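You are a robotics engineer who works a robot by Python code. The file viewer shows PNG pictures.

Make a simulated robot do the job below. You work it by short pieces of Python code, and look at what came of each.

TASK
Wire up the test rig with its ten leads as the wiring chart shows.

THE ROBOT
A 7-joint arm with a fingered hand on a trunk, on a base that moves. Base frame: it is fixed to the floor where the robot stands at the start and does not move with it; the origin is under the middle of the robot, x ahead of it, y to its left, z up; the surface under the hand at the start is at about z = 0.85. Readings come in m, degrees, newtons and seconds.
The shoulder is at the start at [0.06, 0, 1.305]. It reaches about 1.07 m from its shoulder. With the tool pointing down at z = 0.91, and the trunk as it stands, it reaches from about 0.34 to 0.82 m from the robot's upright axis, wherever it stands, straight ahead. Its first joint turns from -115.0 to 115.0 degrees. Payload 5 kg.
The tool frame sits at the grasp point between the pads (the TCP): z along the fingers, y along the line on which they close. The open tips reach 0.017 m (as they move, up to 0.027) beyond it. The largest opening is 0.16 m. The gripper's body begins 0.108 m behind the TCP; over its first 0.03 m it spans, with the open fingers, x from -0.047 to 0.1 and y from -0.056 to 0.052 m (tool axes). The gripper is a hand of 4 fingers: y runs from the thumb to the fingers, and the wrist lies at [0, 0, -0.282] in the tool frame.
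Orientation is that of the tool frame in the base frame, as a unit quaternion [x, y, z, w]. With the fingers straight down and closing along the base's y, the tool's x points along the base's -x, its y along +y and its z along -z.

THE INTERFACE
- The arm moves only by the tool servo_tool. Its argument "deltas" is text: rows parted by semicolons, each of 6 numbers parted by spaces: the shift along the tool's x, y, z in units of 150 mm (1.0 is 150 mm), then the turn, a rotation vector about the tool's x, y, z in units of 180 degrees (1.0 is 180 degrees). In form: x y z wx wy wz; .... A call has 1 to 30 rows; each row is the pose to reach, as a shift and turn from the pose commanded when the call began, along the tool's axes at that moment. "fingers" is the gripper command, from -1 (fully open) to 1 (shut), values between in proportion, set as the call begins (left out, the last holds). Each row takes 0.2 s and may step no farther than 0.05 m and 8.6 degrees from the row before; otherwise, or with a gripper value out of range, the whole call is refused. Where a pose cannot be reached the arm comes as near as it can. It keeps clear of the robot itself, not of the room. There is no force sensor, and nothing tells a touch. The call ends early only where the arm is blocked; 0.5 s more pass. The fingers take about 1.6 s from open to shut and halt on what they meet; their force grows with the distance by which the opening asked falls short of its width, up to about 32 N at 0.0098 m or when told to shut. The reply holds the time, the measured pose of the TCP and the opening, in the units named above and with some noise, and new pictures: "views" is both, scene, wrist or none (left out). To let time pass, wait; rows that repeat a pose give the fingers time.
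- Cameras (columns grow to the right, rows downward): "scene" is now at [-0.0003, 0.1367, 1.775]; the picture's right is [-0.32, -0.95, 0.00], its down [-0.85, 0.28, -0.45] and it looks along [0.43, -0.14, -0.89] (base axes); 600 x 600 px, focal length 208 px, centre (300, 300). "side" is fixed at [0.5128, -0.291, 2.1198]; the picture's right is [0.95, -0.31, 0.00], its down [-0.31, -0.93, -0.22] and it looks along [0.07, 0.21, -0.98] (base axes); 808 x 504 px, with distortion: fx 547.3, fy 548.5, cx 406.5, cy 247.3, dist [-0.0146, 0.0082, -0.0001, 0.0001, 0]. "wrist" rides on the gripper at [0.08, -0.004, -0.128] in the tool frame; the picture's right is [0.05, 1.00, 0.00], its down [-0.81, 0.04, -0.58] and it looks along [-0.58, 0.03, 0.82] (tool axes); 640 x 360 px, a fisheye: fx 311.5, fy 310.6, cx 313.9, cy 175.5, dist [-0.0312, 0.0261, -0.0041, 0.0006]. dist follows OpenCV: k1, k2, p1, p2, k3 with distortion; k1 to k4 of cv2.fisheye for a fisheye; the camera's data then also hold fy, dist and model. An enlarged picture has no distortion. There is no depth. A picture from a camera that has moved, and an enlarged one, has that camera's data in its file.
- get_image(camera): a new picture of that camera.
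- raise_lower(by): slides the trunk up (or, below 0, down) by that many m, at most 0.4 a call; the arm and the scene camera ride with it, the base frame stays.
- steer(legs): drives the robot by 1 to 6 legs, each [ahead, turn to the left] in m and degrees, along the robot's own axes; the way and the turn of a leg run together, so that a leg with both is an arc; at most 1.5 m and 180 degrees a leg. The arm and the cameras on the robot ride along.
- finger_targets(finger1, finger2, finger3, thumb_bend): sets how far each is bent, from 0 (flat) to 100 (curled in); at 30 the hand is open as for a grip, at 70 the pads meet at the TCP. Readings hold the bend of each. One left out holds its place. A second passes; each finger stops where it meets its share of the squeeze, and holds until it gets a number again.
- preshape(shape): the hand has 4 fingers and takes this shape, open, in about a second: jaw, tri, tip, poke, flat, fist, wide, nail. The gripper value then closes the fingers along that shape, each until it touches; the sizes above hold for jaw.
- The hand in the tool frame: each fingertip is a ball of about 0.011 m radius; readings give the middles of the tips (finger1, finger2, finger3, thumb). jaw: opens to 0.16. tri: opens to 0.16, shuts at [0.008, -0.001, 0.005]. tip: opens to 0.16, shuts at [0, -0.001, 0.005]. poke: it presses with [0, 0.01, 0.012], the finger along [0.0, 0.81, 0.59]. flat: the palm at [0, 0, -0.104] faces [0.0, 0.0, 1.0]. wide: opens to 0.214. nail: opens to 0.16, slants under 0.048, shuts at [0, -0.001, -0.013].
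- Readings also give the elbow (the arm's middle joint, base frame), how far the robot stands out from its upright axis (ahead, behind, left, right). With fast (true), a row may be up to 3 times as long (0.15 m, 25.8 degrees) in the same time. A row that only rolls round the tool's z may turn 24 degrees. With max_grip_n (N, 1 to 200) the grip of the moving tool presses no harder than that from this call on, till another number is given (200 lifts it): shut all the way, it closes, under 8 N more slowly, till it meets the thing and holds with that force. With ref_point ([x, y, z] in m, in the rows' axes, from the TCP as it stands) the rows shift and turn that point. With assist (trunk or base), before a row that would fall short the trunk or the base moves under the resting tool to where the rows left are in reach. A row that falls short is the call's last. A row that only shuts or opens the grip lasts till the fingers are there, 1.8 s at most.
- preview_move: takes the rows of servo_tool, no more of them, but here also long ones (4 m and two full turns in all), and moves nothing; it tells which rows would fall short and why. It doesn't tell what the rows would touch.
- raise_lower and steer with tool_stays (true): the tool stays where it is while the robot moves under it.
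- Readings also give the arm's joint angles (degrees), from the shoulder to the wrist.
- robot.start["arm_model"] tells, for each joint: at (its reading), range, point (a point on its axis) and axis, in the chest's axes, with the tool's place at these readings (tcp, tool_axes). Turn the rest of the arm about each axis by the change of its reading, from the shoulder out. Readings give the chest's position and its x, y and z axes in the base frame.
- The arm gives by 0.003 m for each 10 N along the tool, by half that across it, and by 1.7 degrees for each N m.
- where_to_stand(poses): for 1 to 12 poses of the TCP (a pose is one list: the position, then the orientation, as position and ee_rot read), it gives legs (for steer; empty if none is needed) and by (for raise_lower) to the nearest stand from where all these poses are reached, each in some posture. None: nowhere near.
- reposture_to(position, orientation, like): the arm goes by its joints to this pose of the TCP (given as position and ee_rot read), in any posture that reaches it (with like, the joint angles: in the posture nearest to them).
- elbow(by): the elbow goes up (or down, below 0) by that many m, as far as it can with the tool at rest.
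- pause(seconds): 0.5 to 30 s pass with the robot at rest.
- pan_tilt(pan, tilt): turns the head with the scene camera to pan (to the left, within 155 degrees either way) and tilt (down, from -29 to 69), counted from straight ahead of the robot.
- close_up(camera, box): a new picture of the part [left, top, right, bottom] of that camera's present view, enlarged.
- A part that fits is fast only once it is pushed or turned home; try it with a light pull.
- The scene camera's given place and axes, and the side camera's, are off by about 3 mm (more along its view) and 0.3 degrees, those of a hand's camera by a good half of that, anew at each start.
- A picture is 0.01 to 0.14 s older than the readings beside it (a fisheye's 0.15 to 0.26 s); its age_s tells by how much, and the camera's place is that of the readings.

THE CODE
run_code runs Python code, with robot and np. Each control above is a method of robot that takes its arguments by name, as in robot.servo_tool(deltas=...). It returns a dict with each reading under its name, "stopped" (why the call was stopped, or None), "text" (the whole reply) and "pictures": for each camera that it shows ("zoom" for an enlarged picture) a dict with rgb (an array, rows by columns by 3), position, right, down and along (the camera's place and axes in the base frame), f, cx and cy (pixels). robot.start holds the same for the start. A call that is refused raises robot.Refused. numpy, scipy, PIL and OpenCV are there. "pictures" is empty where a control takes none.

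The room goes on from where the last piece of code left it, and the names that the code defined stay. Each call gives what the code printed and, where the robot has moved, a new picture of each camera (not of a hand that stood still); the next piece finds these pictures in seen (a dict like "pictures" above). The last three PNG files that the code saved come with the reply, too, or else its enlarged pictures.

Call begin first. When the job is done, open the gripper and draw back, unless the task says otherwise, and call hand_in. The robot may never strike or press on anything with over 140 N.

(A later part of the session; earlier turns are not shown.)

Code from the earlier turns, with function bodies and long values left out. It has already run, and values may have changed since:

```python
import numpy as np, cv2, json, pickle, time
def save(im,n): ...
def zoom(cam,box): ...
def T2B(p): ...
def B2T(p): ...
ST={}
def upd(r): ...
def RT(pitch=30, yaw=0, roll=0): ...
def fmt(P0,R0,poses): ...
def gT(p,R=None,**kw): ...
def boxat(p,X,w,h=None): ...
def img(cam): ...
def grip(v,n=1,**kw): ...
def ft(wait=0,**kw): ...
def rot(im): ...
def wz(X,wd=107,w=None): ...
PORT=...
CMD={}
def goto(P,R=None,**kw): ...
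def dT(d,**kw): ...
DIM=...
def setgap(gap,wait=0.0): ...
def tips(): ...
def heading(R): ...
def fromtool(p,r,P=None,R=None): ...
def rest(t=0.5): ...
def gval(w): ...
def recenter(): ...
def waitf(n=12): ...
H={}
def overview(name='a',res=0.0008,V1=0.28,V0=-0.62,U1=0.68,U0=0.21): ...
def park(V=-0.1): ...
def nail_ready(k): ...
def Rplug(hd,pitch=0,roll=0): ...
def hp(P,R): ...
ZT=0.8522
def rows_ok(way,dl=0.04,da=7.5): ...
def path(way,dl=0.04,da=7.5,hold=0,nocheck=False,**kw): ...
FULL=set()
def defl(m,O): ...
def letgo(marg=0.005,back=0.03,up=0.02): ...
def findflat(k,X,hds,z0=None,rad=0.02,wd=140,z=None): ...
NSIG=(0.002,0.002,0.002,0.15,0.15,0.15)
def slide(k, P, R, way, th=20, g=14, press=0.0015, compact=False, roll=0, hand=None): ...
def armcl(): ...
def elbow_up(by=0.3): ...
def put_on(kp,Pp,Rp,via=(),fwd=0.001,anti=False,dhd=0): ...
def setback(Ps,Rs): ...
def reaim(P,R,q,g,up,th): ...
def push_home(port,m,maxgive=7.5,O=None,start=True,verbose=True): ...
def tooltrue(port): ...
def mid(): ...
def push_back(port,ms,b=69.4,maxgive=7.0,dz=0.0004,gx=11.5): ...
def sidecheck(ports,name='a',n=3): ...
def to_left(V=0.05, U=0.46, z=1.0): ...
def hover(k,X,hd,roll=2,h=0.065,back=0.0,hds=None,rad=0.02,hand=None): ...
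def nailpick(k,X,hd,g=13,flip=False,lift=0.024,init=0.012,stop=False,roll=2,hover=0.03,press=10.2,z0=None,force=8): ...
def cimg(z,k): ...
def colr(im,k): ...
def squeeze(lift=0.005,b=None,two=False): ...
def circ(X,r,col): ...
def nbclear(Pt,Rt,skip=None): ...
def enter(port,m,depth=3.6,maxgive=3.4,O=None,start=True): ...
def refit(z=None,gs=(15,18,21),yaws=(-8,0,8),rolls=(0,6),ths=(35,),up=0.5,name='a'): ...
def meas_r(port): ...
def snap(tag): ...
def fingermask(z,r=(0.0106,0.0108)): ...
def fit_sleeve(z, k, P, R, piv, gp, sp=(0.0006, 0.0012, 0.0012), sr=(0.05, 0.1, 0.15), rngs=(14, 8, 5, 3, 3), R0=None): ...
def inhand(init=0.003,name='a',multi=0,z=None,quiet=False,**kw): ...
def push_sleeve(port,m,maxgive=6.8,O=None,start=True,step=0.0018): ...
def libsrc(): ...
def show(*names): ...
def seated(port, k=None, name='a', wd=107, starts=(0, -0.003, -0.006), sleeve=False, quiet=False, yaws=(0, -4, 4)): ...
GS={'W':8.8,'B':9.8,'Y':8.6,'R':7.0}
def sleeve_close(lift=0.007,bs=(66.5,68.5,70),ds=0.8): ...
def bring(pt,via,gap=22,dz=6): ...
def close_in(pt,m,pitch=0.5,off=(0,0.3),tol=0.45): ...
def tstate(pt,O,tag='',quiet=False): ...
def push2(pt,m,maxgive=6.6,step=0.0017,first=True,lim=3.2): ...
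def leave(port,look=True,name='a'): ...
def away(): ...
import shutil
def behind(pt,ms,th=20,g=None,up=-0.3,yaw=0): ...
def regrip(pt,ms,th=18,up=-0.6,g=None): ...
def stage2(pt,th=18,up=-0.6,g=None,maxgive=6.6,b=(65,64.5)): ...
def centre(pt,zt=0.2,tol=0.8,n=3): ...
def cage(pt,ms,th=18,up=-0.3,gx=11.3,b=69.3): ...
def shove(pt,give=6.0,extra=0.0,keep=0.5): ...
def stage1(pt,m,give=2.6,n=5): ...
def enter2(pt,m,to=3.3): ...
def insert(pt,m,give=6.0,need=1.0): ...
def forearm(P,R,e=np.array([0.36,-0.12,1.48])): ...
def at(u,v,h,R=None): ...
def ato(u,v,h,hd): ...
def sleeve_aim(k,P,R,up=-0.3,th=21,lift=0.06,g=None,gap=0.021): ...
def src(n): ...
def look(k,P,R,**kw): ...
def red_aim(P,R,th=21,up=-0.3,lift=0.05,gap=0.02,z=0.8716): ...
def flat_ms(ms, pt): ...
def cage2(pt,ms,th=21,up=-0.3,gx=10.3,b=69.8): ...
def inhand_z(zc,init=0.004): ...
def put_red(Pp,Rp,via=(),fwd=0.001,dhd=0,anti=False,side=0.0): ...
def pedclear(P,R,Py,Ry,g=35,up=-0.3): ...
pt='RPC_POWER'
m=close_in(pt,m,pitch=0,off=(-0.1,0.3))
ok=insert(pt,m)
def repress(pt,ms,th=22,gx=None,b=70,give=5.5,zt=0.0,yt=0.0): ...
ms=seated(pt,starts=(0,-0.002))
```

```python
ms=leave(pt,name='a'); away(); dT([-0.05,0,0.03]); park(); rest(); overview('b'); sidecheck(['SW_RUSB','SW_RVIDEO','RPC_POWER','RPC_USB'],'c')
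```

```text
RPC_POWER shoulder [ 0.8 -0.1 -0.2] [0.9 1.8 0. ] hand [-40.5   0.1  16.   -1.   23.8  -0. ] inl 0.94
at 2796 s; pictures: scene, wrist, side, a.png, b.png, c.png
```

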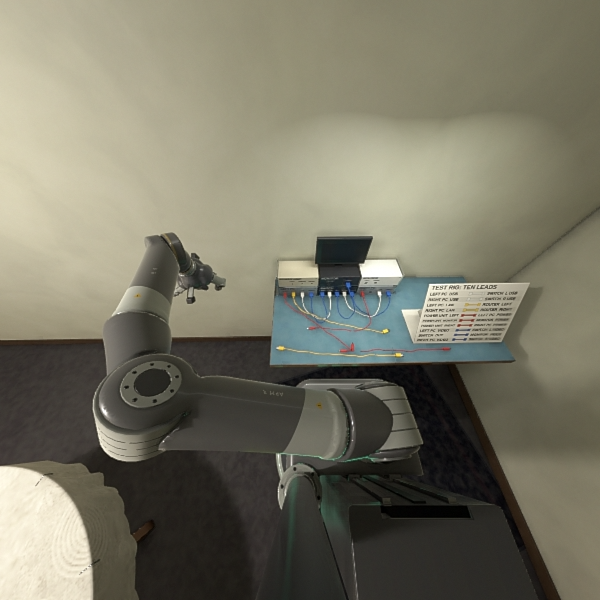

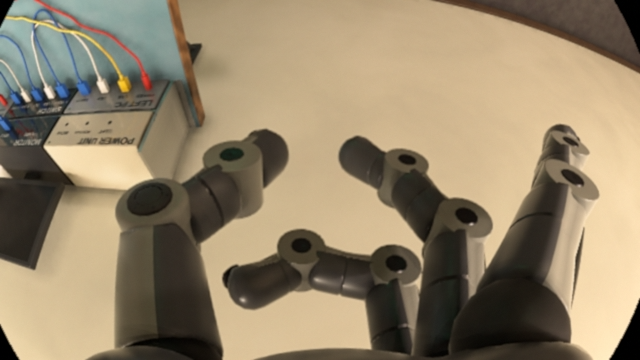

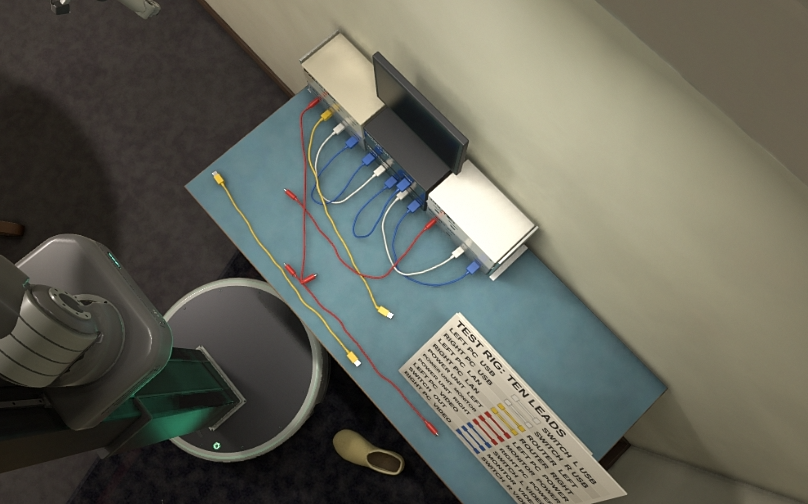

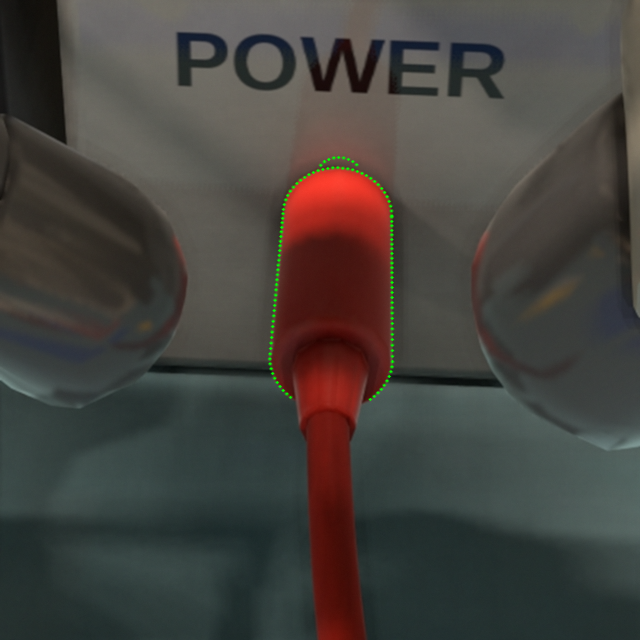

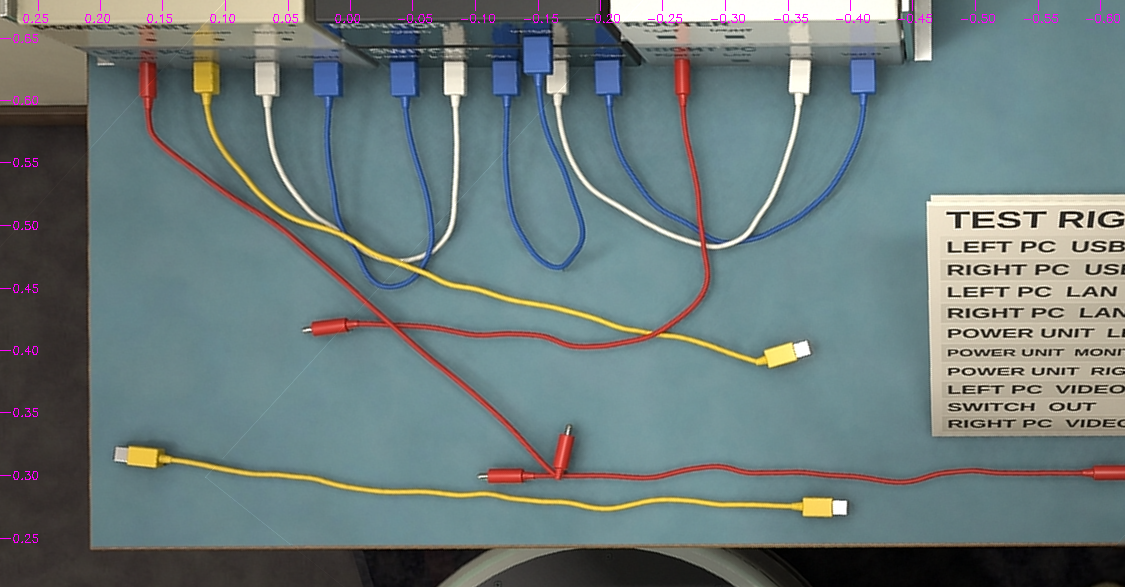

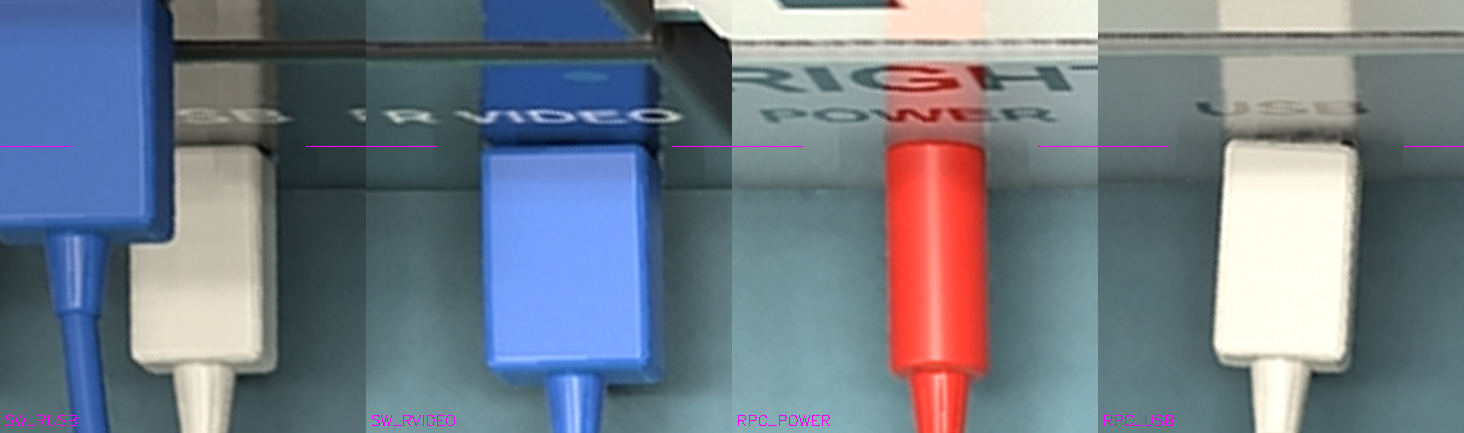

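```python
gT([.46,.15,1.08],RT(20,0)); elbow_up(.2); nail_ready('Y')
way=[(T2B([.44,-.15,1.04]),RT(10,-30)),(T2B([.41,-.30,1.0]),RT(0,-70))]
print(rows_ok(way)); path(way); rest()
Py,Ry,q=hover('Y',(.398,-.346),-74); print(armcl())
ok=nailpick('Y',B2T(Py)[:2],heading(Ry),g=12,press=14); print(ok)
```

```text
('elbow', [0.1, 0.11, 1.62], 'chart', 613, 'mon', 329) [-66.1, 29.5, -39.9, 123.1, -147.5, -20.6, 102.4]
True
found Y [ 0.4011 -0.356   0.8588] [-74.3   1.   -0.1] inl 0.99
('elbow', [0.32, -0.13, 1.5], 'chart', 113, 'mon', 251)
found Y [ 0.4016 -0.3569  0.8591] [-74.5   1.7  -0.2] inl 1.00
[-12.    0.6   7.3] h 13.7 inl 1.00
   in hand [-12.    1.6 -10.8] [0.1 1.3 0.4] inl 0.83 sc 158 T [ 0.4015 -0.3564  0.8819] [-74.5   1.3   1.7]
gap 32.6 [14.0, 73.0, 13.0, 58.0]
True
at 2822 s; pictures: scene, wrist, side, a.png
```

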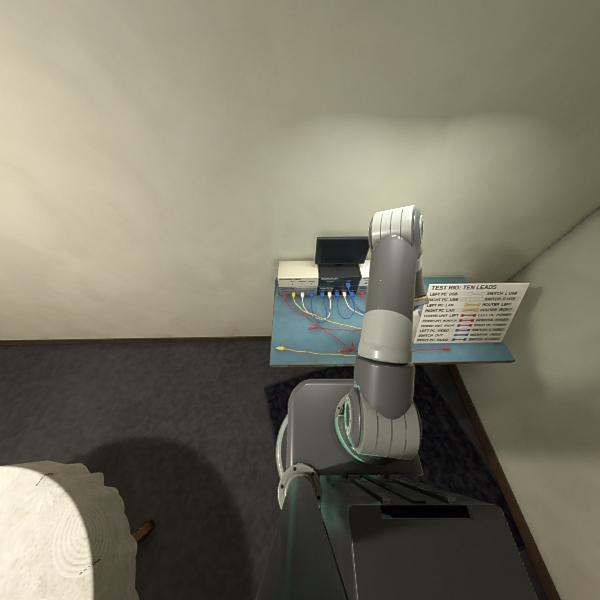

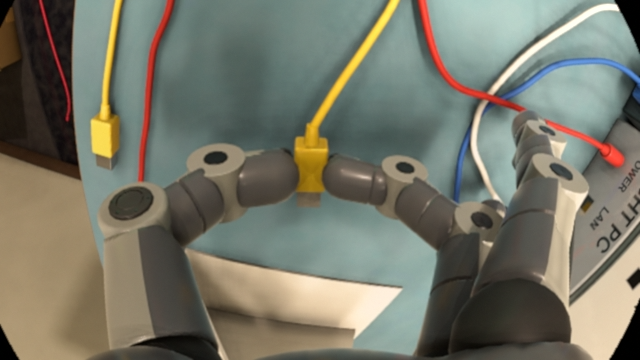

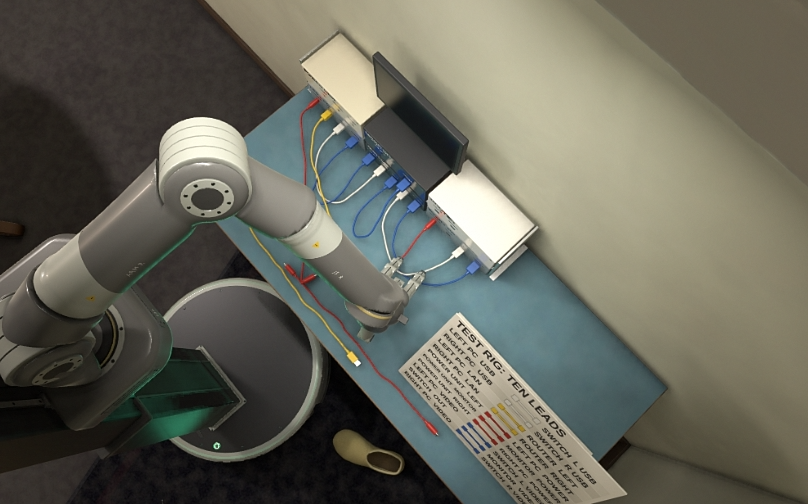

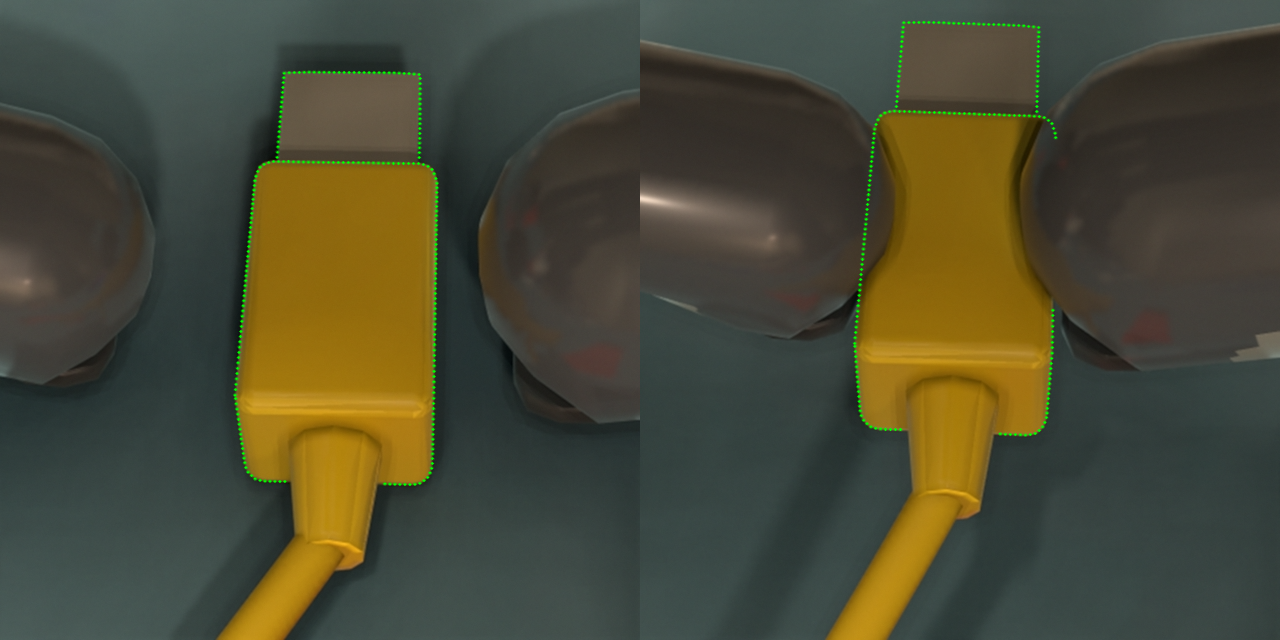

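```python
def ps(u,v,z,hd,pitch=0):
    k=H['k']; R=Rplug(hd,pitch); return hp(T2B([u,v,z])+R[:,0]*(DIM[k]['L']+9)/1000,R)
def cordview(wd=200):
    P,R=fromtool(H['pt'],H['rt']); z=wz(P-R[:,0]*0.045,wd); return cv2.resize(rot(z['rgb']),(400,400),interpolation=cv2.INTER_AREA)
ims=[cordview()]
for hd,du,dv in ((-110,0,0.002),(-150,0.002,0.008)):
    way=[ps(.392+du,-.324+dv,.878,hd)]; ok=rows_ok(way,dl=0.012,da=5); print(ok)
    if not ok: break
    path(way,dl=0.012,da=5); rest(); ims.append(cordview()); print(armcl(),ST['joint angles'])
save(np.hstack(ims),'a')
```

```text
True
('elbow', [0.34, -0.12, 1.47], 'chart', 111, 'mon', 246) [1.4, 60.7, -35.5, 111.2, -102.5, -36.8, 123.2]
True
('elbow', [0.34, -0.09, 1.46], 'chart', 125, 'mon', 250) [-2.0, 61.6, -37.9, 113.3, -98.4, -38.8, 162.0]
at 2827 s; pictures: scene, wrist, side, a.png
```

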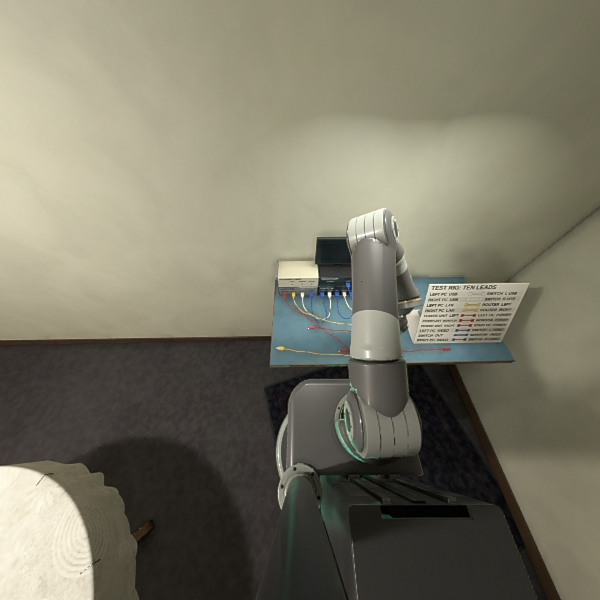

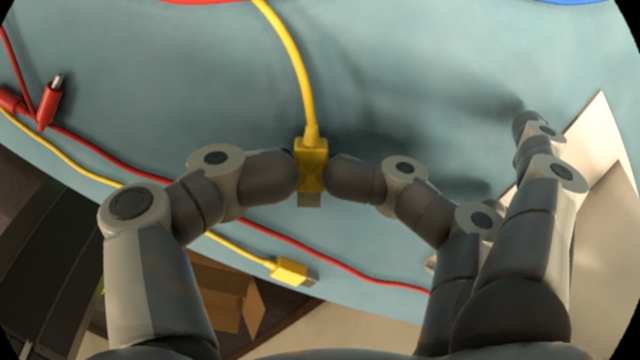

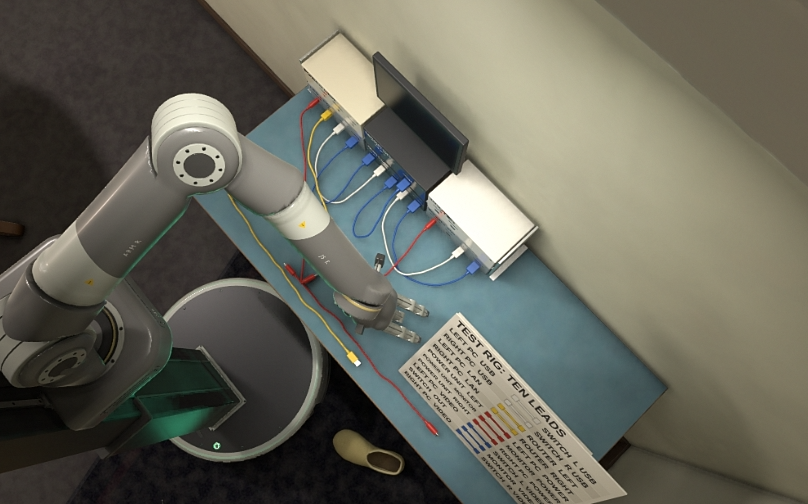

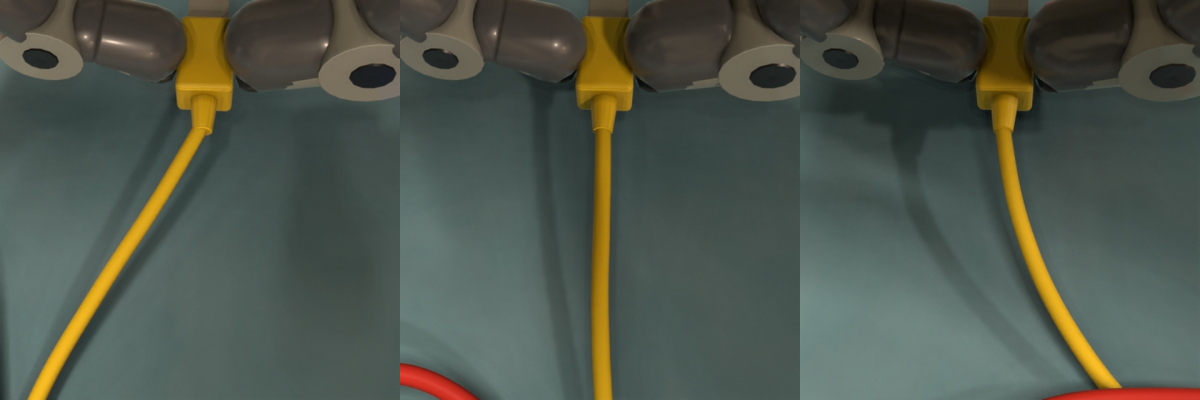

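```python
way=[ps(.365,-.275,.885,-140),ps(.36,-.22,.885,-128),ps(.372,-.178,.882,-118)]
print(rows_ok(way,dl=0.015,da=5)); path(way,dl=0.015,da=5); rest(); inhand(init=0.005,sig=NSIG); overview('b')
s2=img('scene'); z2=zoom('scene',boxat(s2,T2B([.42,-.12,ZT]),110)); save(z2['rgb'],'c')
```

```text
True
   in hand [-12.2   1.5 -10.9] [0.2 0.6 0. ] inl 0.83 sc 156 T [ 0.3598 -0.2093  0.8816] [-118.1   -0.9    0.3]
at 2831 s; pictures: scene, wrist, side, a.png, b.png, c.png
```

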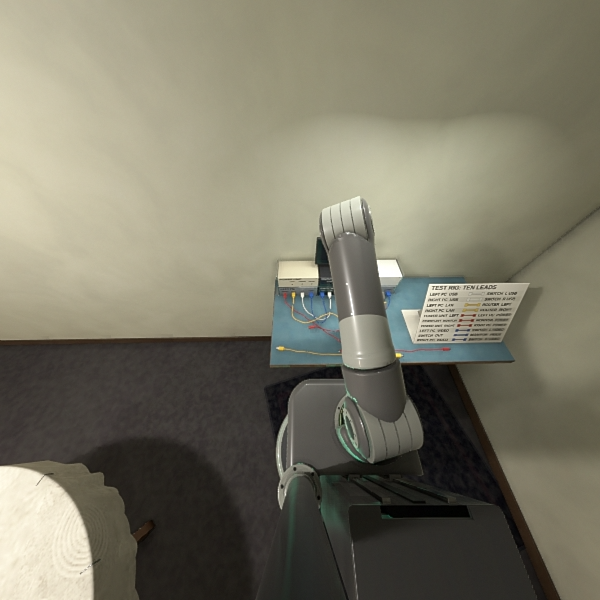

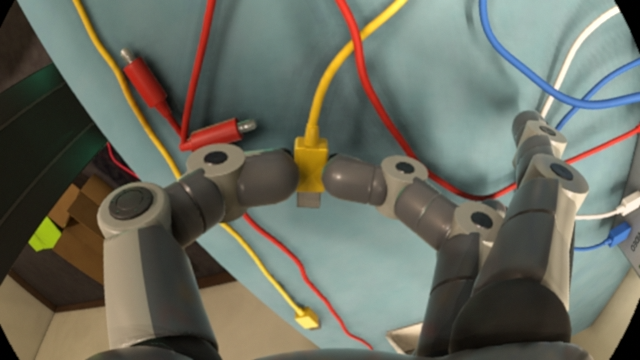

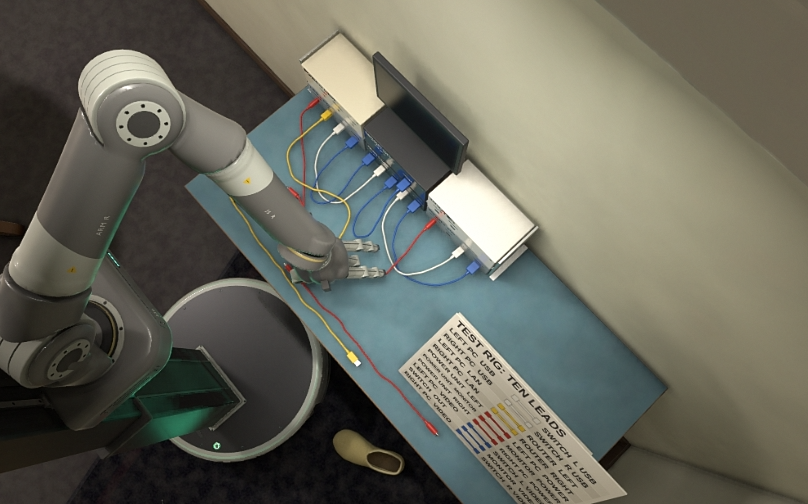

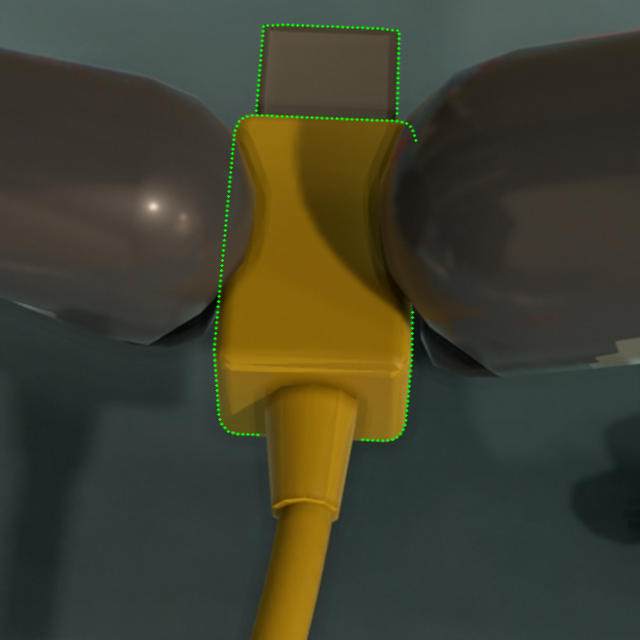

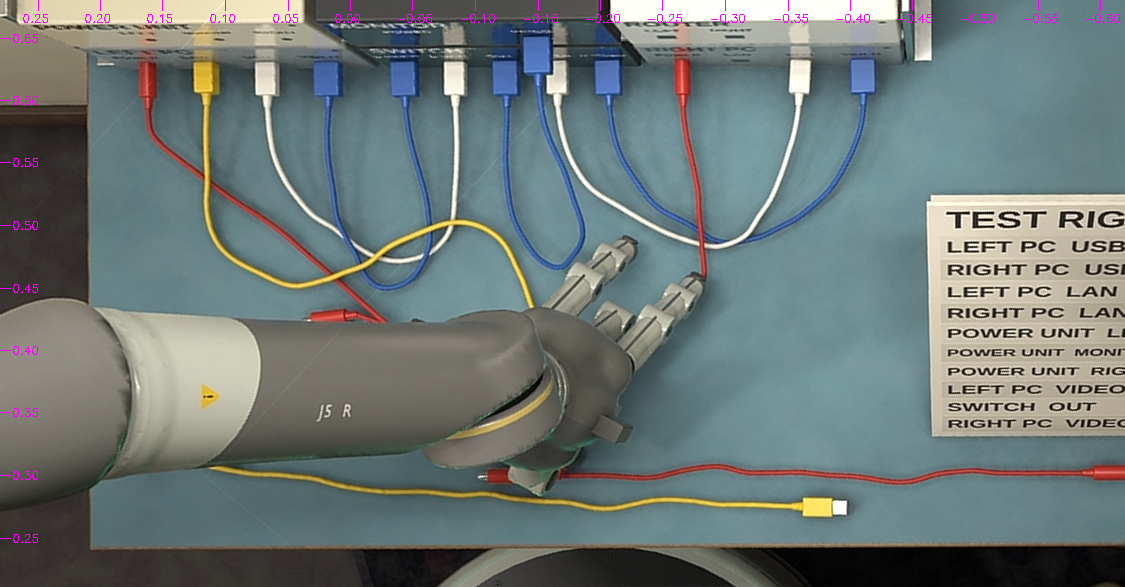

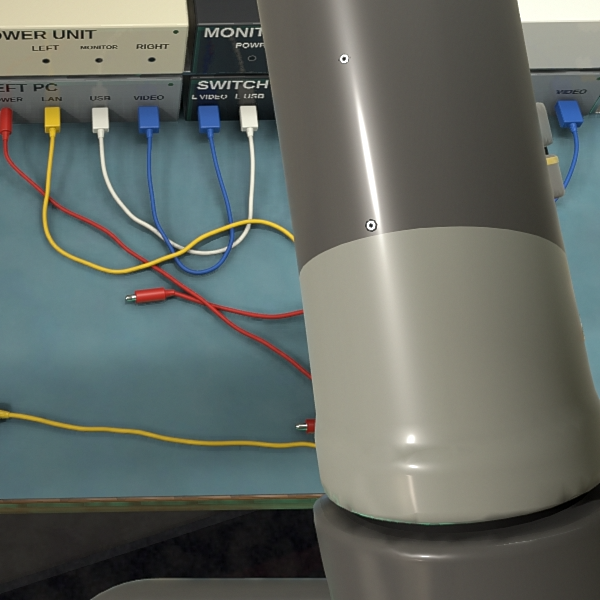

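```python
def put_down(u,v,hd,via=(),up=0.045):
    k=H['k']; z=ZT+DIM[k]['H']/2000+0.0012
    path(list(via)+[ps(u,v,z+0.008,hd)],dl=0.012,da=5); rest(); recenter(); inhand(init=0.005,sig=NSIG,quiet=True)
    path([ps(u,v,z,hd)],dl=0.005,hold=1); rest(); P,R=fromtool(H['pt'],H['rt'])
    grip(gval(DIM[k]['W']/1000+0.010),n=3,max_grip_n=200); waitf(); dT([0,0,up],dl=0.015); rest()
    return findflat(k,B2T(P-R[:,0]*DIM[k]['L']/2000),[hd],rad=0.012)
Py,Ry,q=put_down(.370,-.191,-116)
```

```text
found Y [ 0.3534 -0.2227  0.859 ] [-130.4    1.5   -0.7] inl 0.81
at 2837 s; pictures: scene, wrist, side, a.png
```

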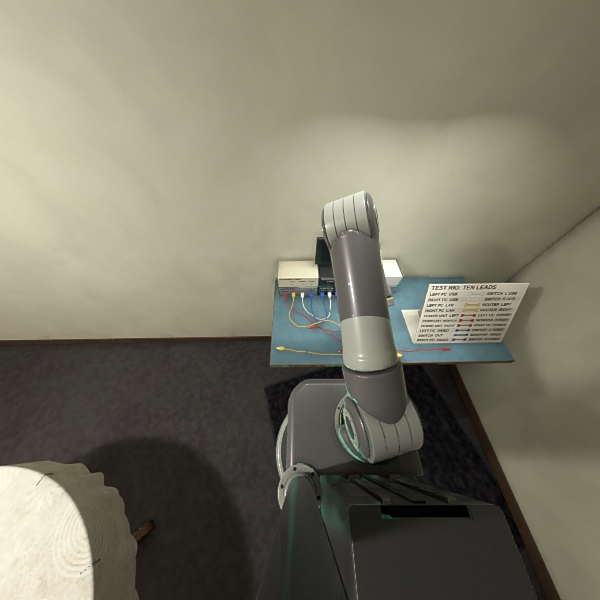

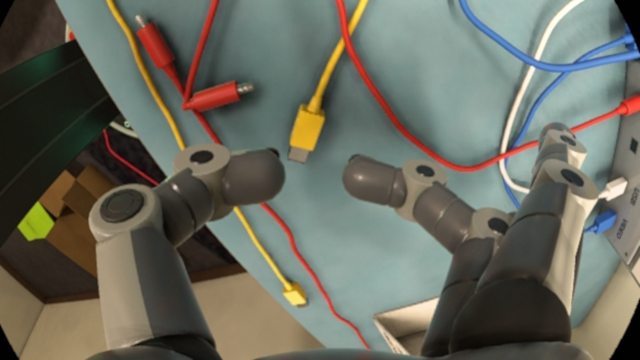

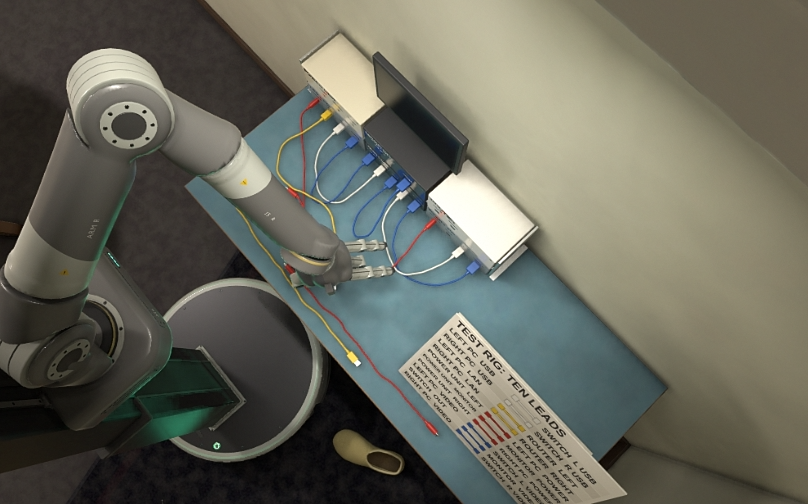

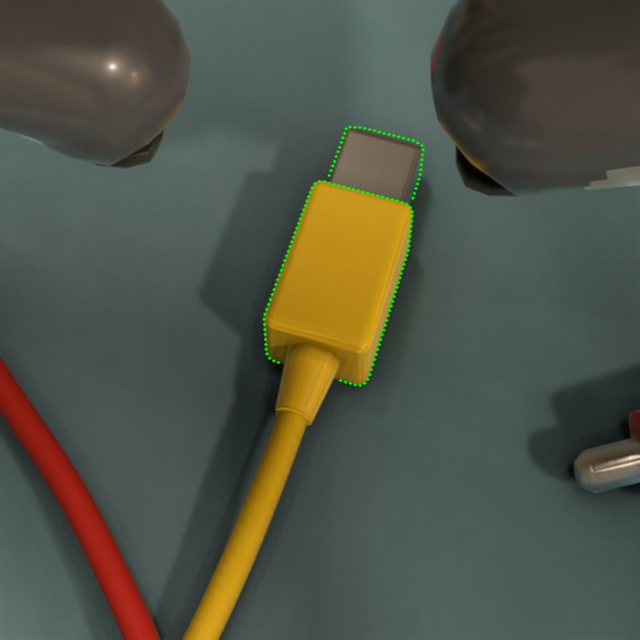

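```python
dT([0,0,0.03]); grip(gval(0.022)); waitf()
Pr,Rr,q=hover('R',(.323,-.172),-10,h=0.07); print(armcl(),ST['joint angles'])
ok=nailpick('R',B2T(Pr)[:2],heading(Rr),g=13,press=12.3,lift=0.03); print(ok)
```

```text
found R [ 0.3358 -0.1734  0.8594] [-10.9   6.7  -0.1] inl 0.86
('elbow', [0.27, -0.09, 1.57], 'chart', 282, 'mon', 304) [0.5, 42.5, -16.1, 134.6, -104.2, -15.9, 19.1]
found R [ 0.3336 -0.1725  0.8608] [-11.1   5.8  -0. ] inl 0.82
[-13.1  -0.2   6.5] h 12.5 inl 0.87
   in hand [-13.6   1.4 -10.2] [-0.   4.1  2.3] inl 0.71 sc 93 T [ 0.3368 -0.1732  0.886 ] [-10.9   4.1   0. ]
gap 25.7 [16.0, 74.0, 14.0, 60.0]
True
at 2854 s; pictures: scene, wrist, side, a.png
```

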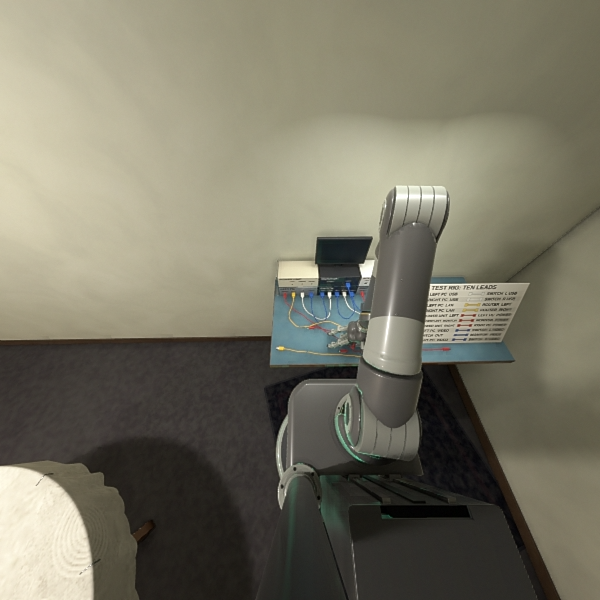

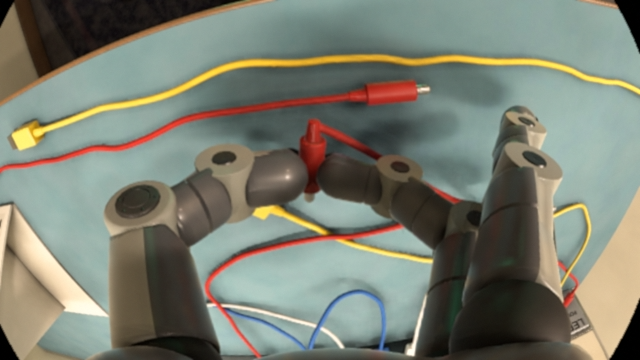

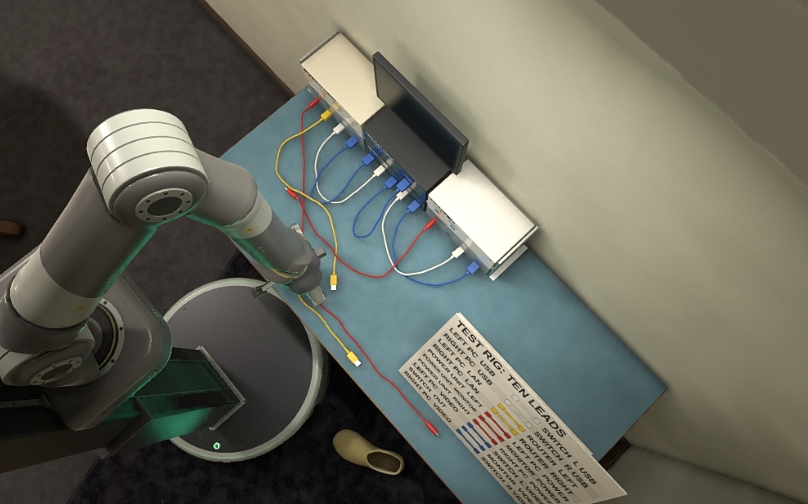

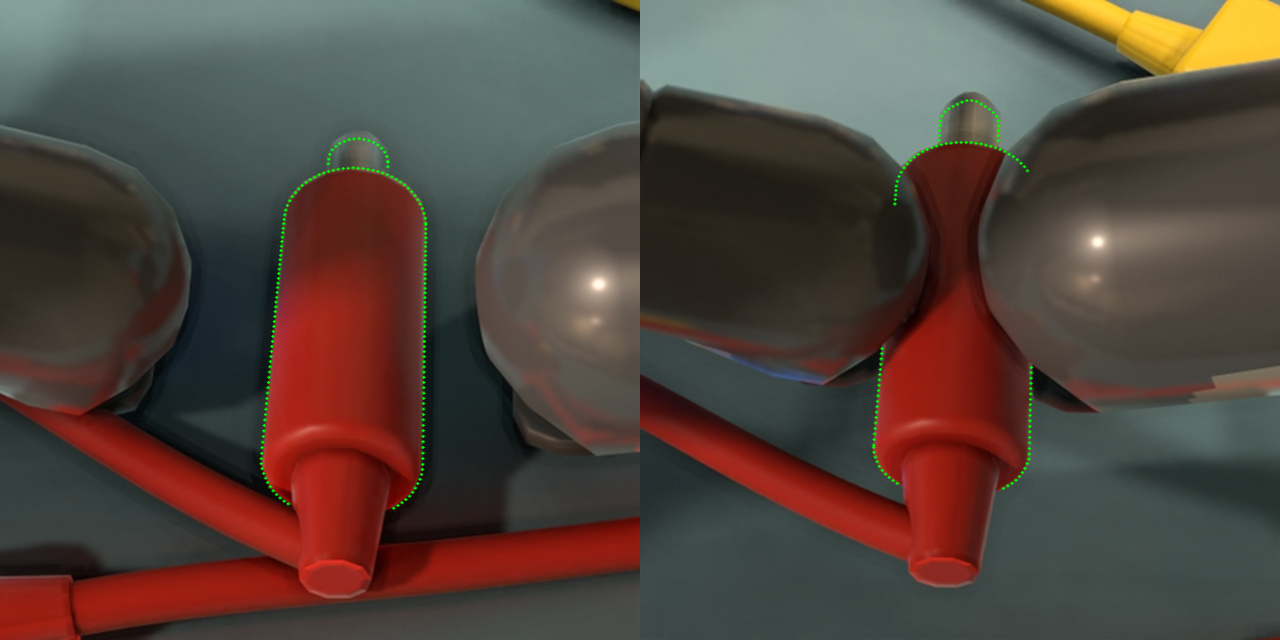

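```python
ims=[cordview()]
for hd,u,v in ((-50,.304,-.163),(-95,.306,-.162),(-135,.306,-.162)):
    way=[ps(u,v,.888,hd)]; ok=rows_ok(way,dl=0.012,da=5)
    if not ok: print('no'); break
    path(way,dl=0.012,da=5); rest(); ims.append(cordview())
print(armcl(),ST['joint angles']); recenter(); inhand(init=0.005,sig=NSIG,name='b')
save(np.hstack(ims),'a')
```

```text
('elbow', [0.28, -0.12, 1.56], 'chart', 307, 'mon', 330) [6.5, 44.4, -7.2, 138.2, -9.4, -2.4, 43.1]
   in hand [-13.7   1.4 -10. ] [-0.2  4.1  2.2] inl 0.80 sc 88 T [ 0.2797 -0.1907  0.8947] [-134.6   -0.1   -0. ]
at 2861 s; pictures: scene, wrist, side, b.png, a.png
```

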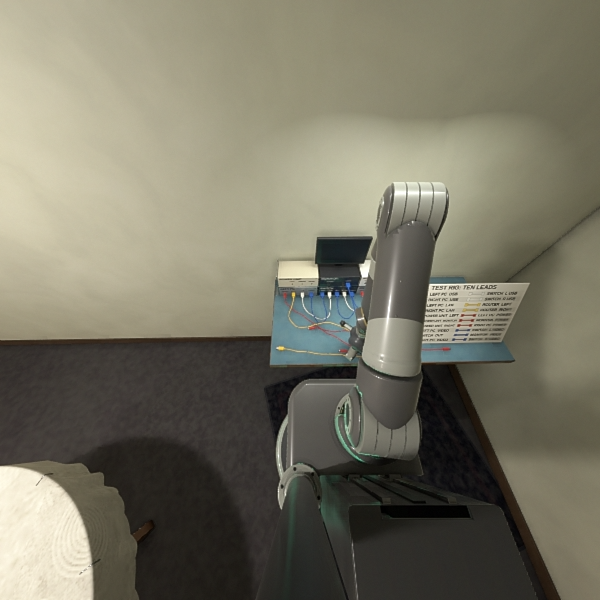

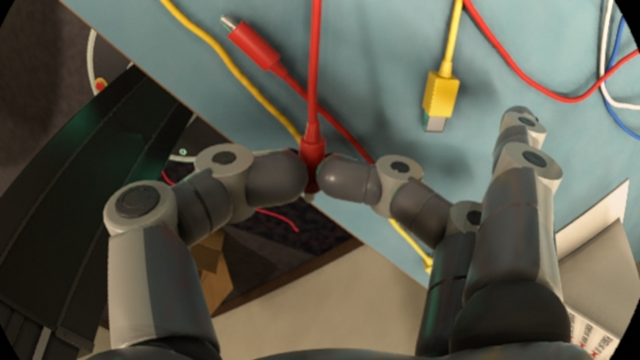

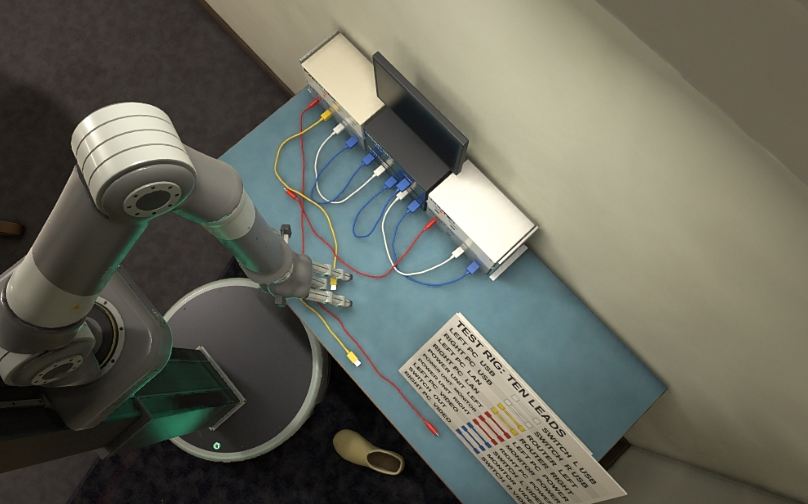

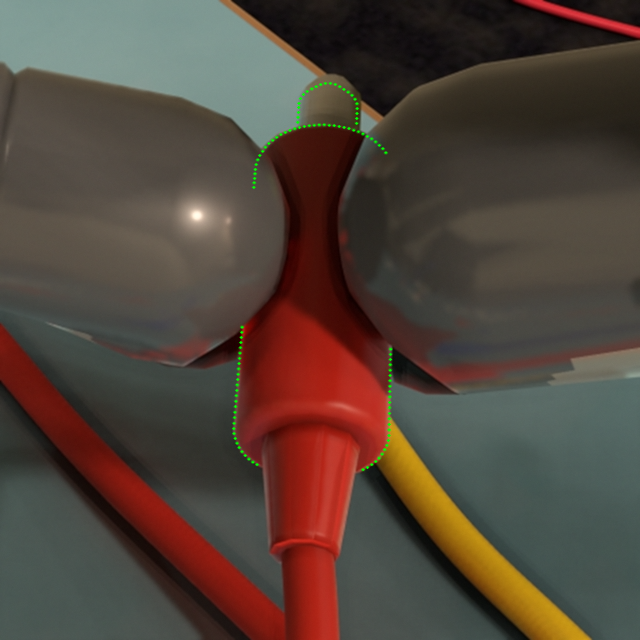

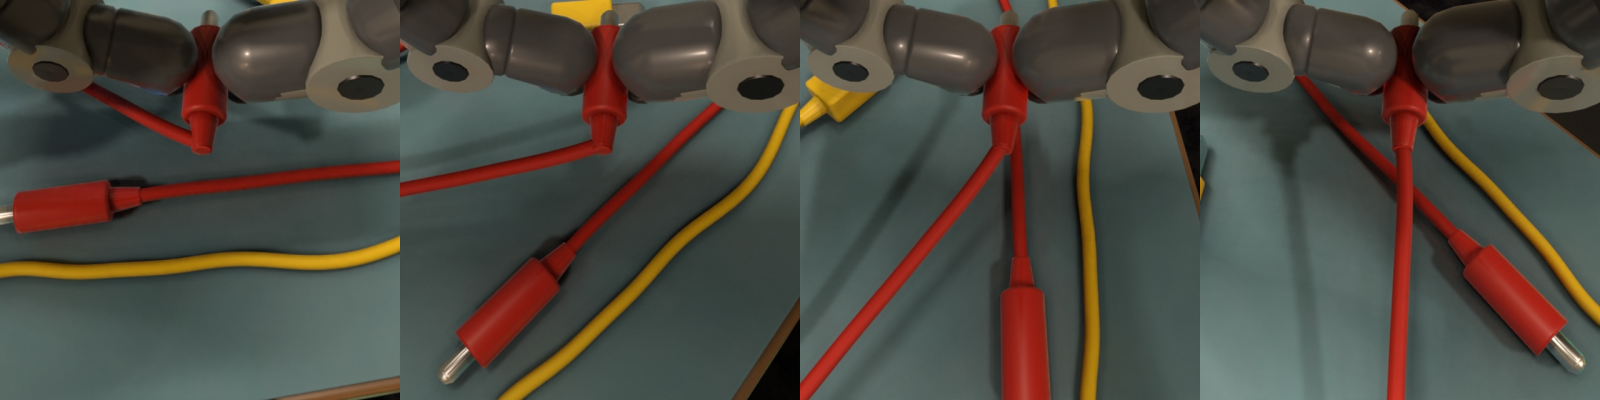

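```python
Py2,Ry2,q=findflat('Y',(.361,-.2135),[-130],rad=0.01)
P,R=put_red(Py,Ry,via=[ps(.345,-.178,.892,-130),ps(.386,-.180,.888,-126)],fwd=0.0,dhd=4)
```

```text
found Y [ 0.3517 -0.2228  0.8593] [-132.6    0.7   -1.1] inl 0.95
   in hand [-14.6   1.4  -9.2] [0.2 2.7 2.2] inl 0.74 sc 89 T [ 0.366  -0.2119  0.8923] [-126.4   -1.6    0. ]
  in hand [-15.   -1.9  -3.4] shift [-0.2  0.   0.4] T [ 0.3527 -0.2247  0.8781] inl 0.76
  in hand [-15.   -1.9  -3.1] shift [-0.7  0.   1. ] T [ 0.3526 -0.2245  0.8716] inl 0.78
found R [ 0.3516 -0.2279  0.8701] [-132.5    2.4    0.1] inl 0.86
moved [ 2.1  0.8 -0.2] -6.1
at 2872 s; pictures: scene, wrist, side, a.png
```

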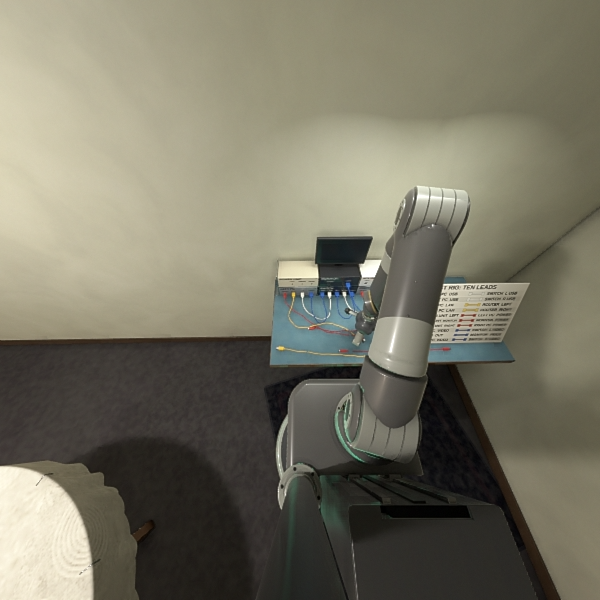

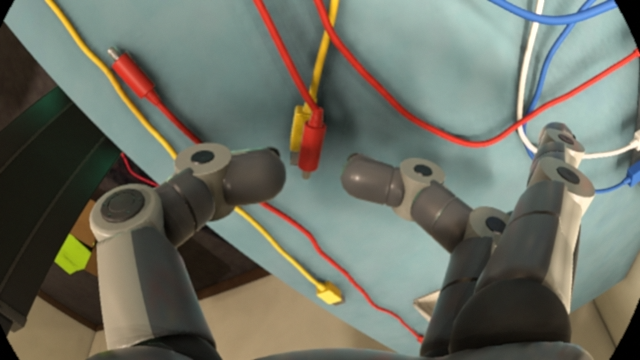

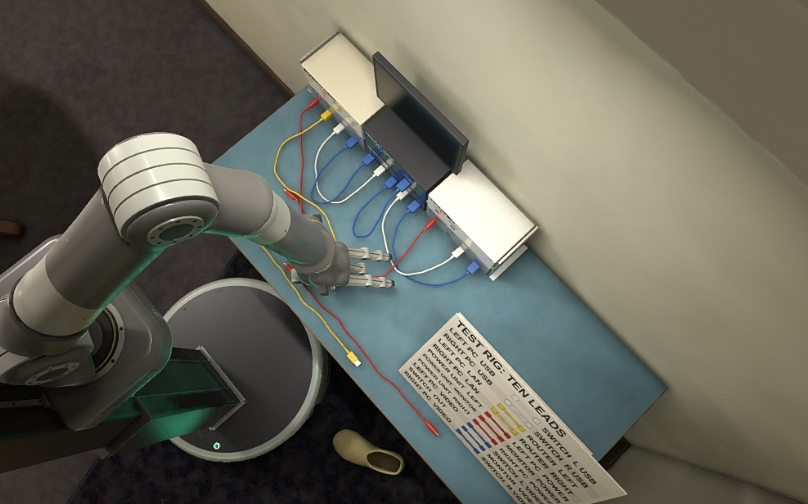

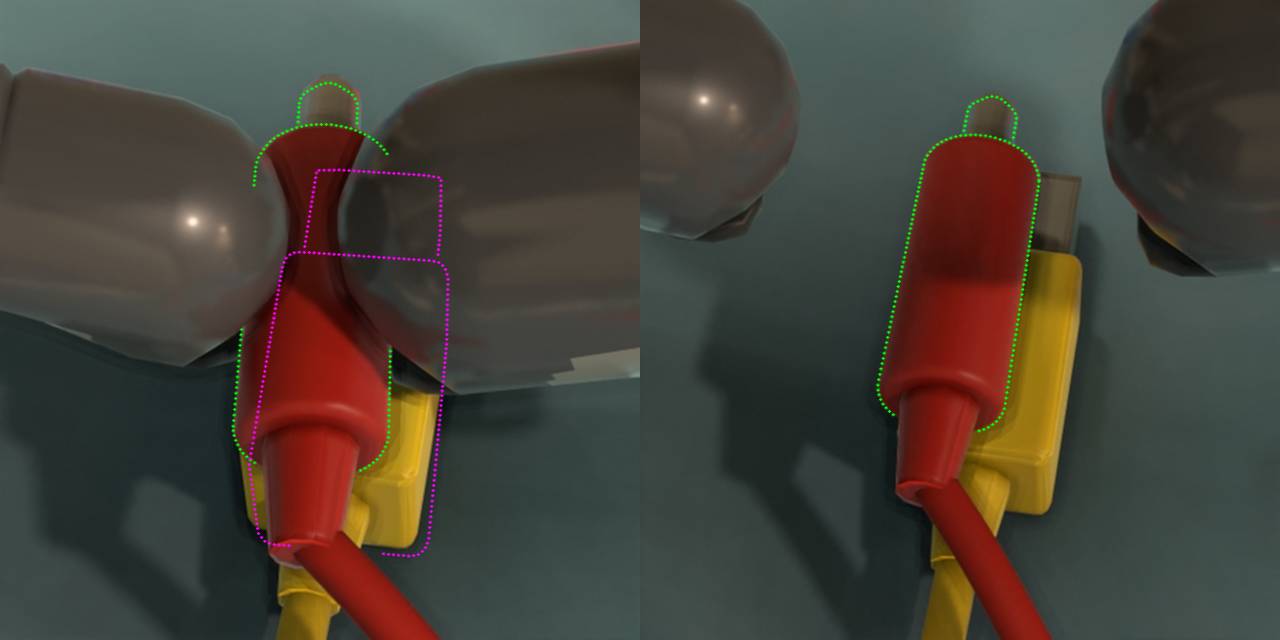

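```python
Py3,Ry3,q=look('Y',Py2,Ry2,init=0,flat=True,name='b')
print(R.T@(Py3-P)*1000,pedclear(P,R,Py3,Ry3))
```

```text
plug Y T [ 0.353  -0.2207  0.8601] ypr [-134.1    3.    -1.1] inl 0.47 n 132
[ -5.1456  -3.6557 -11.5152] [[np.float64(8.3), np.float64(5.8), np.float64(3.4), np.float64(1.5)], [np.float64(3.2), np.float64(1.1), np.float64(-0.7), np.float64(-1.8)]]
at 2872 s; pictures: b.png
```

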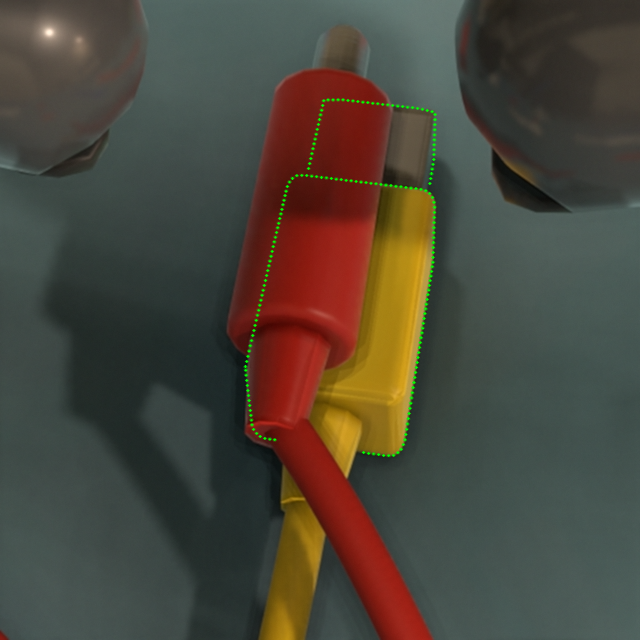

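```python
red_aim(P,R,lift=0.04,th=22,up=0.6); print(armcl(),ST['joint angles'])
```

```text
hand [0.0, 65.0, 100.0, 65.0] (array([0.0002, 0.021 , 0.0072]), array([ 0.0007, -0.0231,  0.0038]))
plug R T [ 0.3507 -0.228   0.8693] ypr [-132.8    0.8   -0. ] inl 1.00 n 193
    pinned by [1.6 1.8 2.1]
plug R T [ 0.3499 -0.2295  0.8709] ypr [-132.9    0.1   -0. ] inl 1.00 n 185
    pinned by [0.6 0.7 0.7]
plug R T [ 0.3516 -0.2298  0.8704] ypr [-132.3   -0.5   -0. ] inl 1.00 n 177
    pinned by [1.3 1.5 1.3]
(array([-33.718 ,   0.0093,  -0.2914]), array([-0.1, 21.5, -0.1])) [(5.1, 'f2', 'table'), (7.1, 'th', 'table'), (15.8, 'f1', 'table')]
plug R T [ 0.3503 -0.2286  0.8702] ypr [-133.    -0.1    0. ] inl 0.99 n 175
    pinned by [1.4 1.6 1.4]
(array([-34.7629,  -0.1782,   0.6512]), array([ 0.4, 21.7,  0. ])) [-1.7661  0.1369 -1.412 ]
('elbow', [0.33, -0.05, 1.5], 'chart', 291, 'mon', 181) [-6.1, 54.5, -12.4, 113.2, -22.4, 32.1, 44.8]
at 2886 s; pictures: scene, wrist, side, a.png
```

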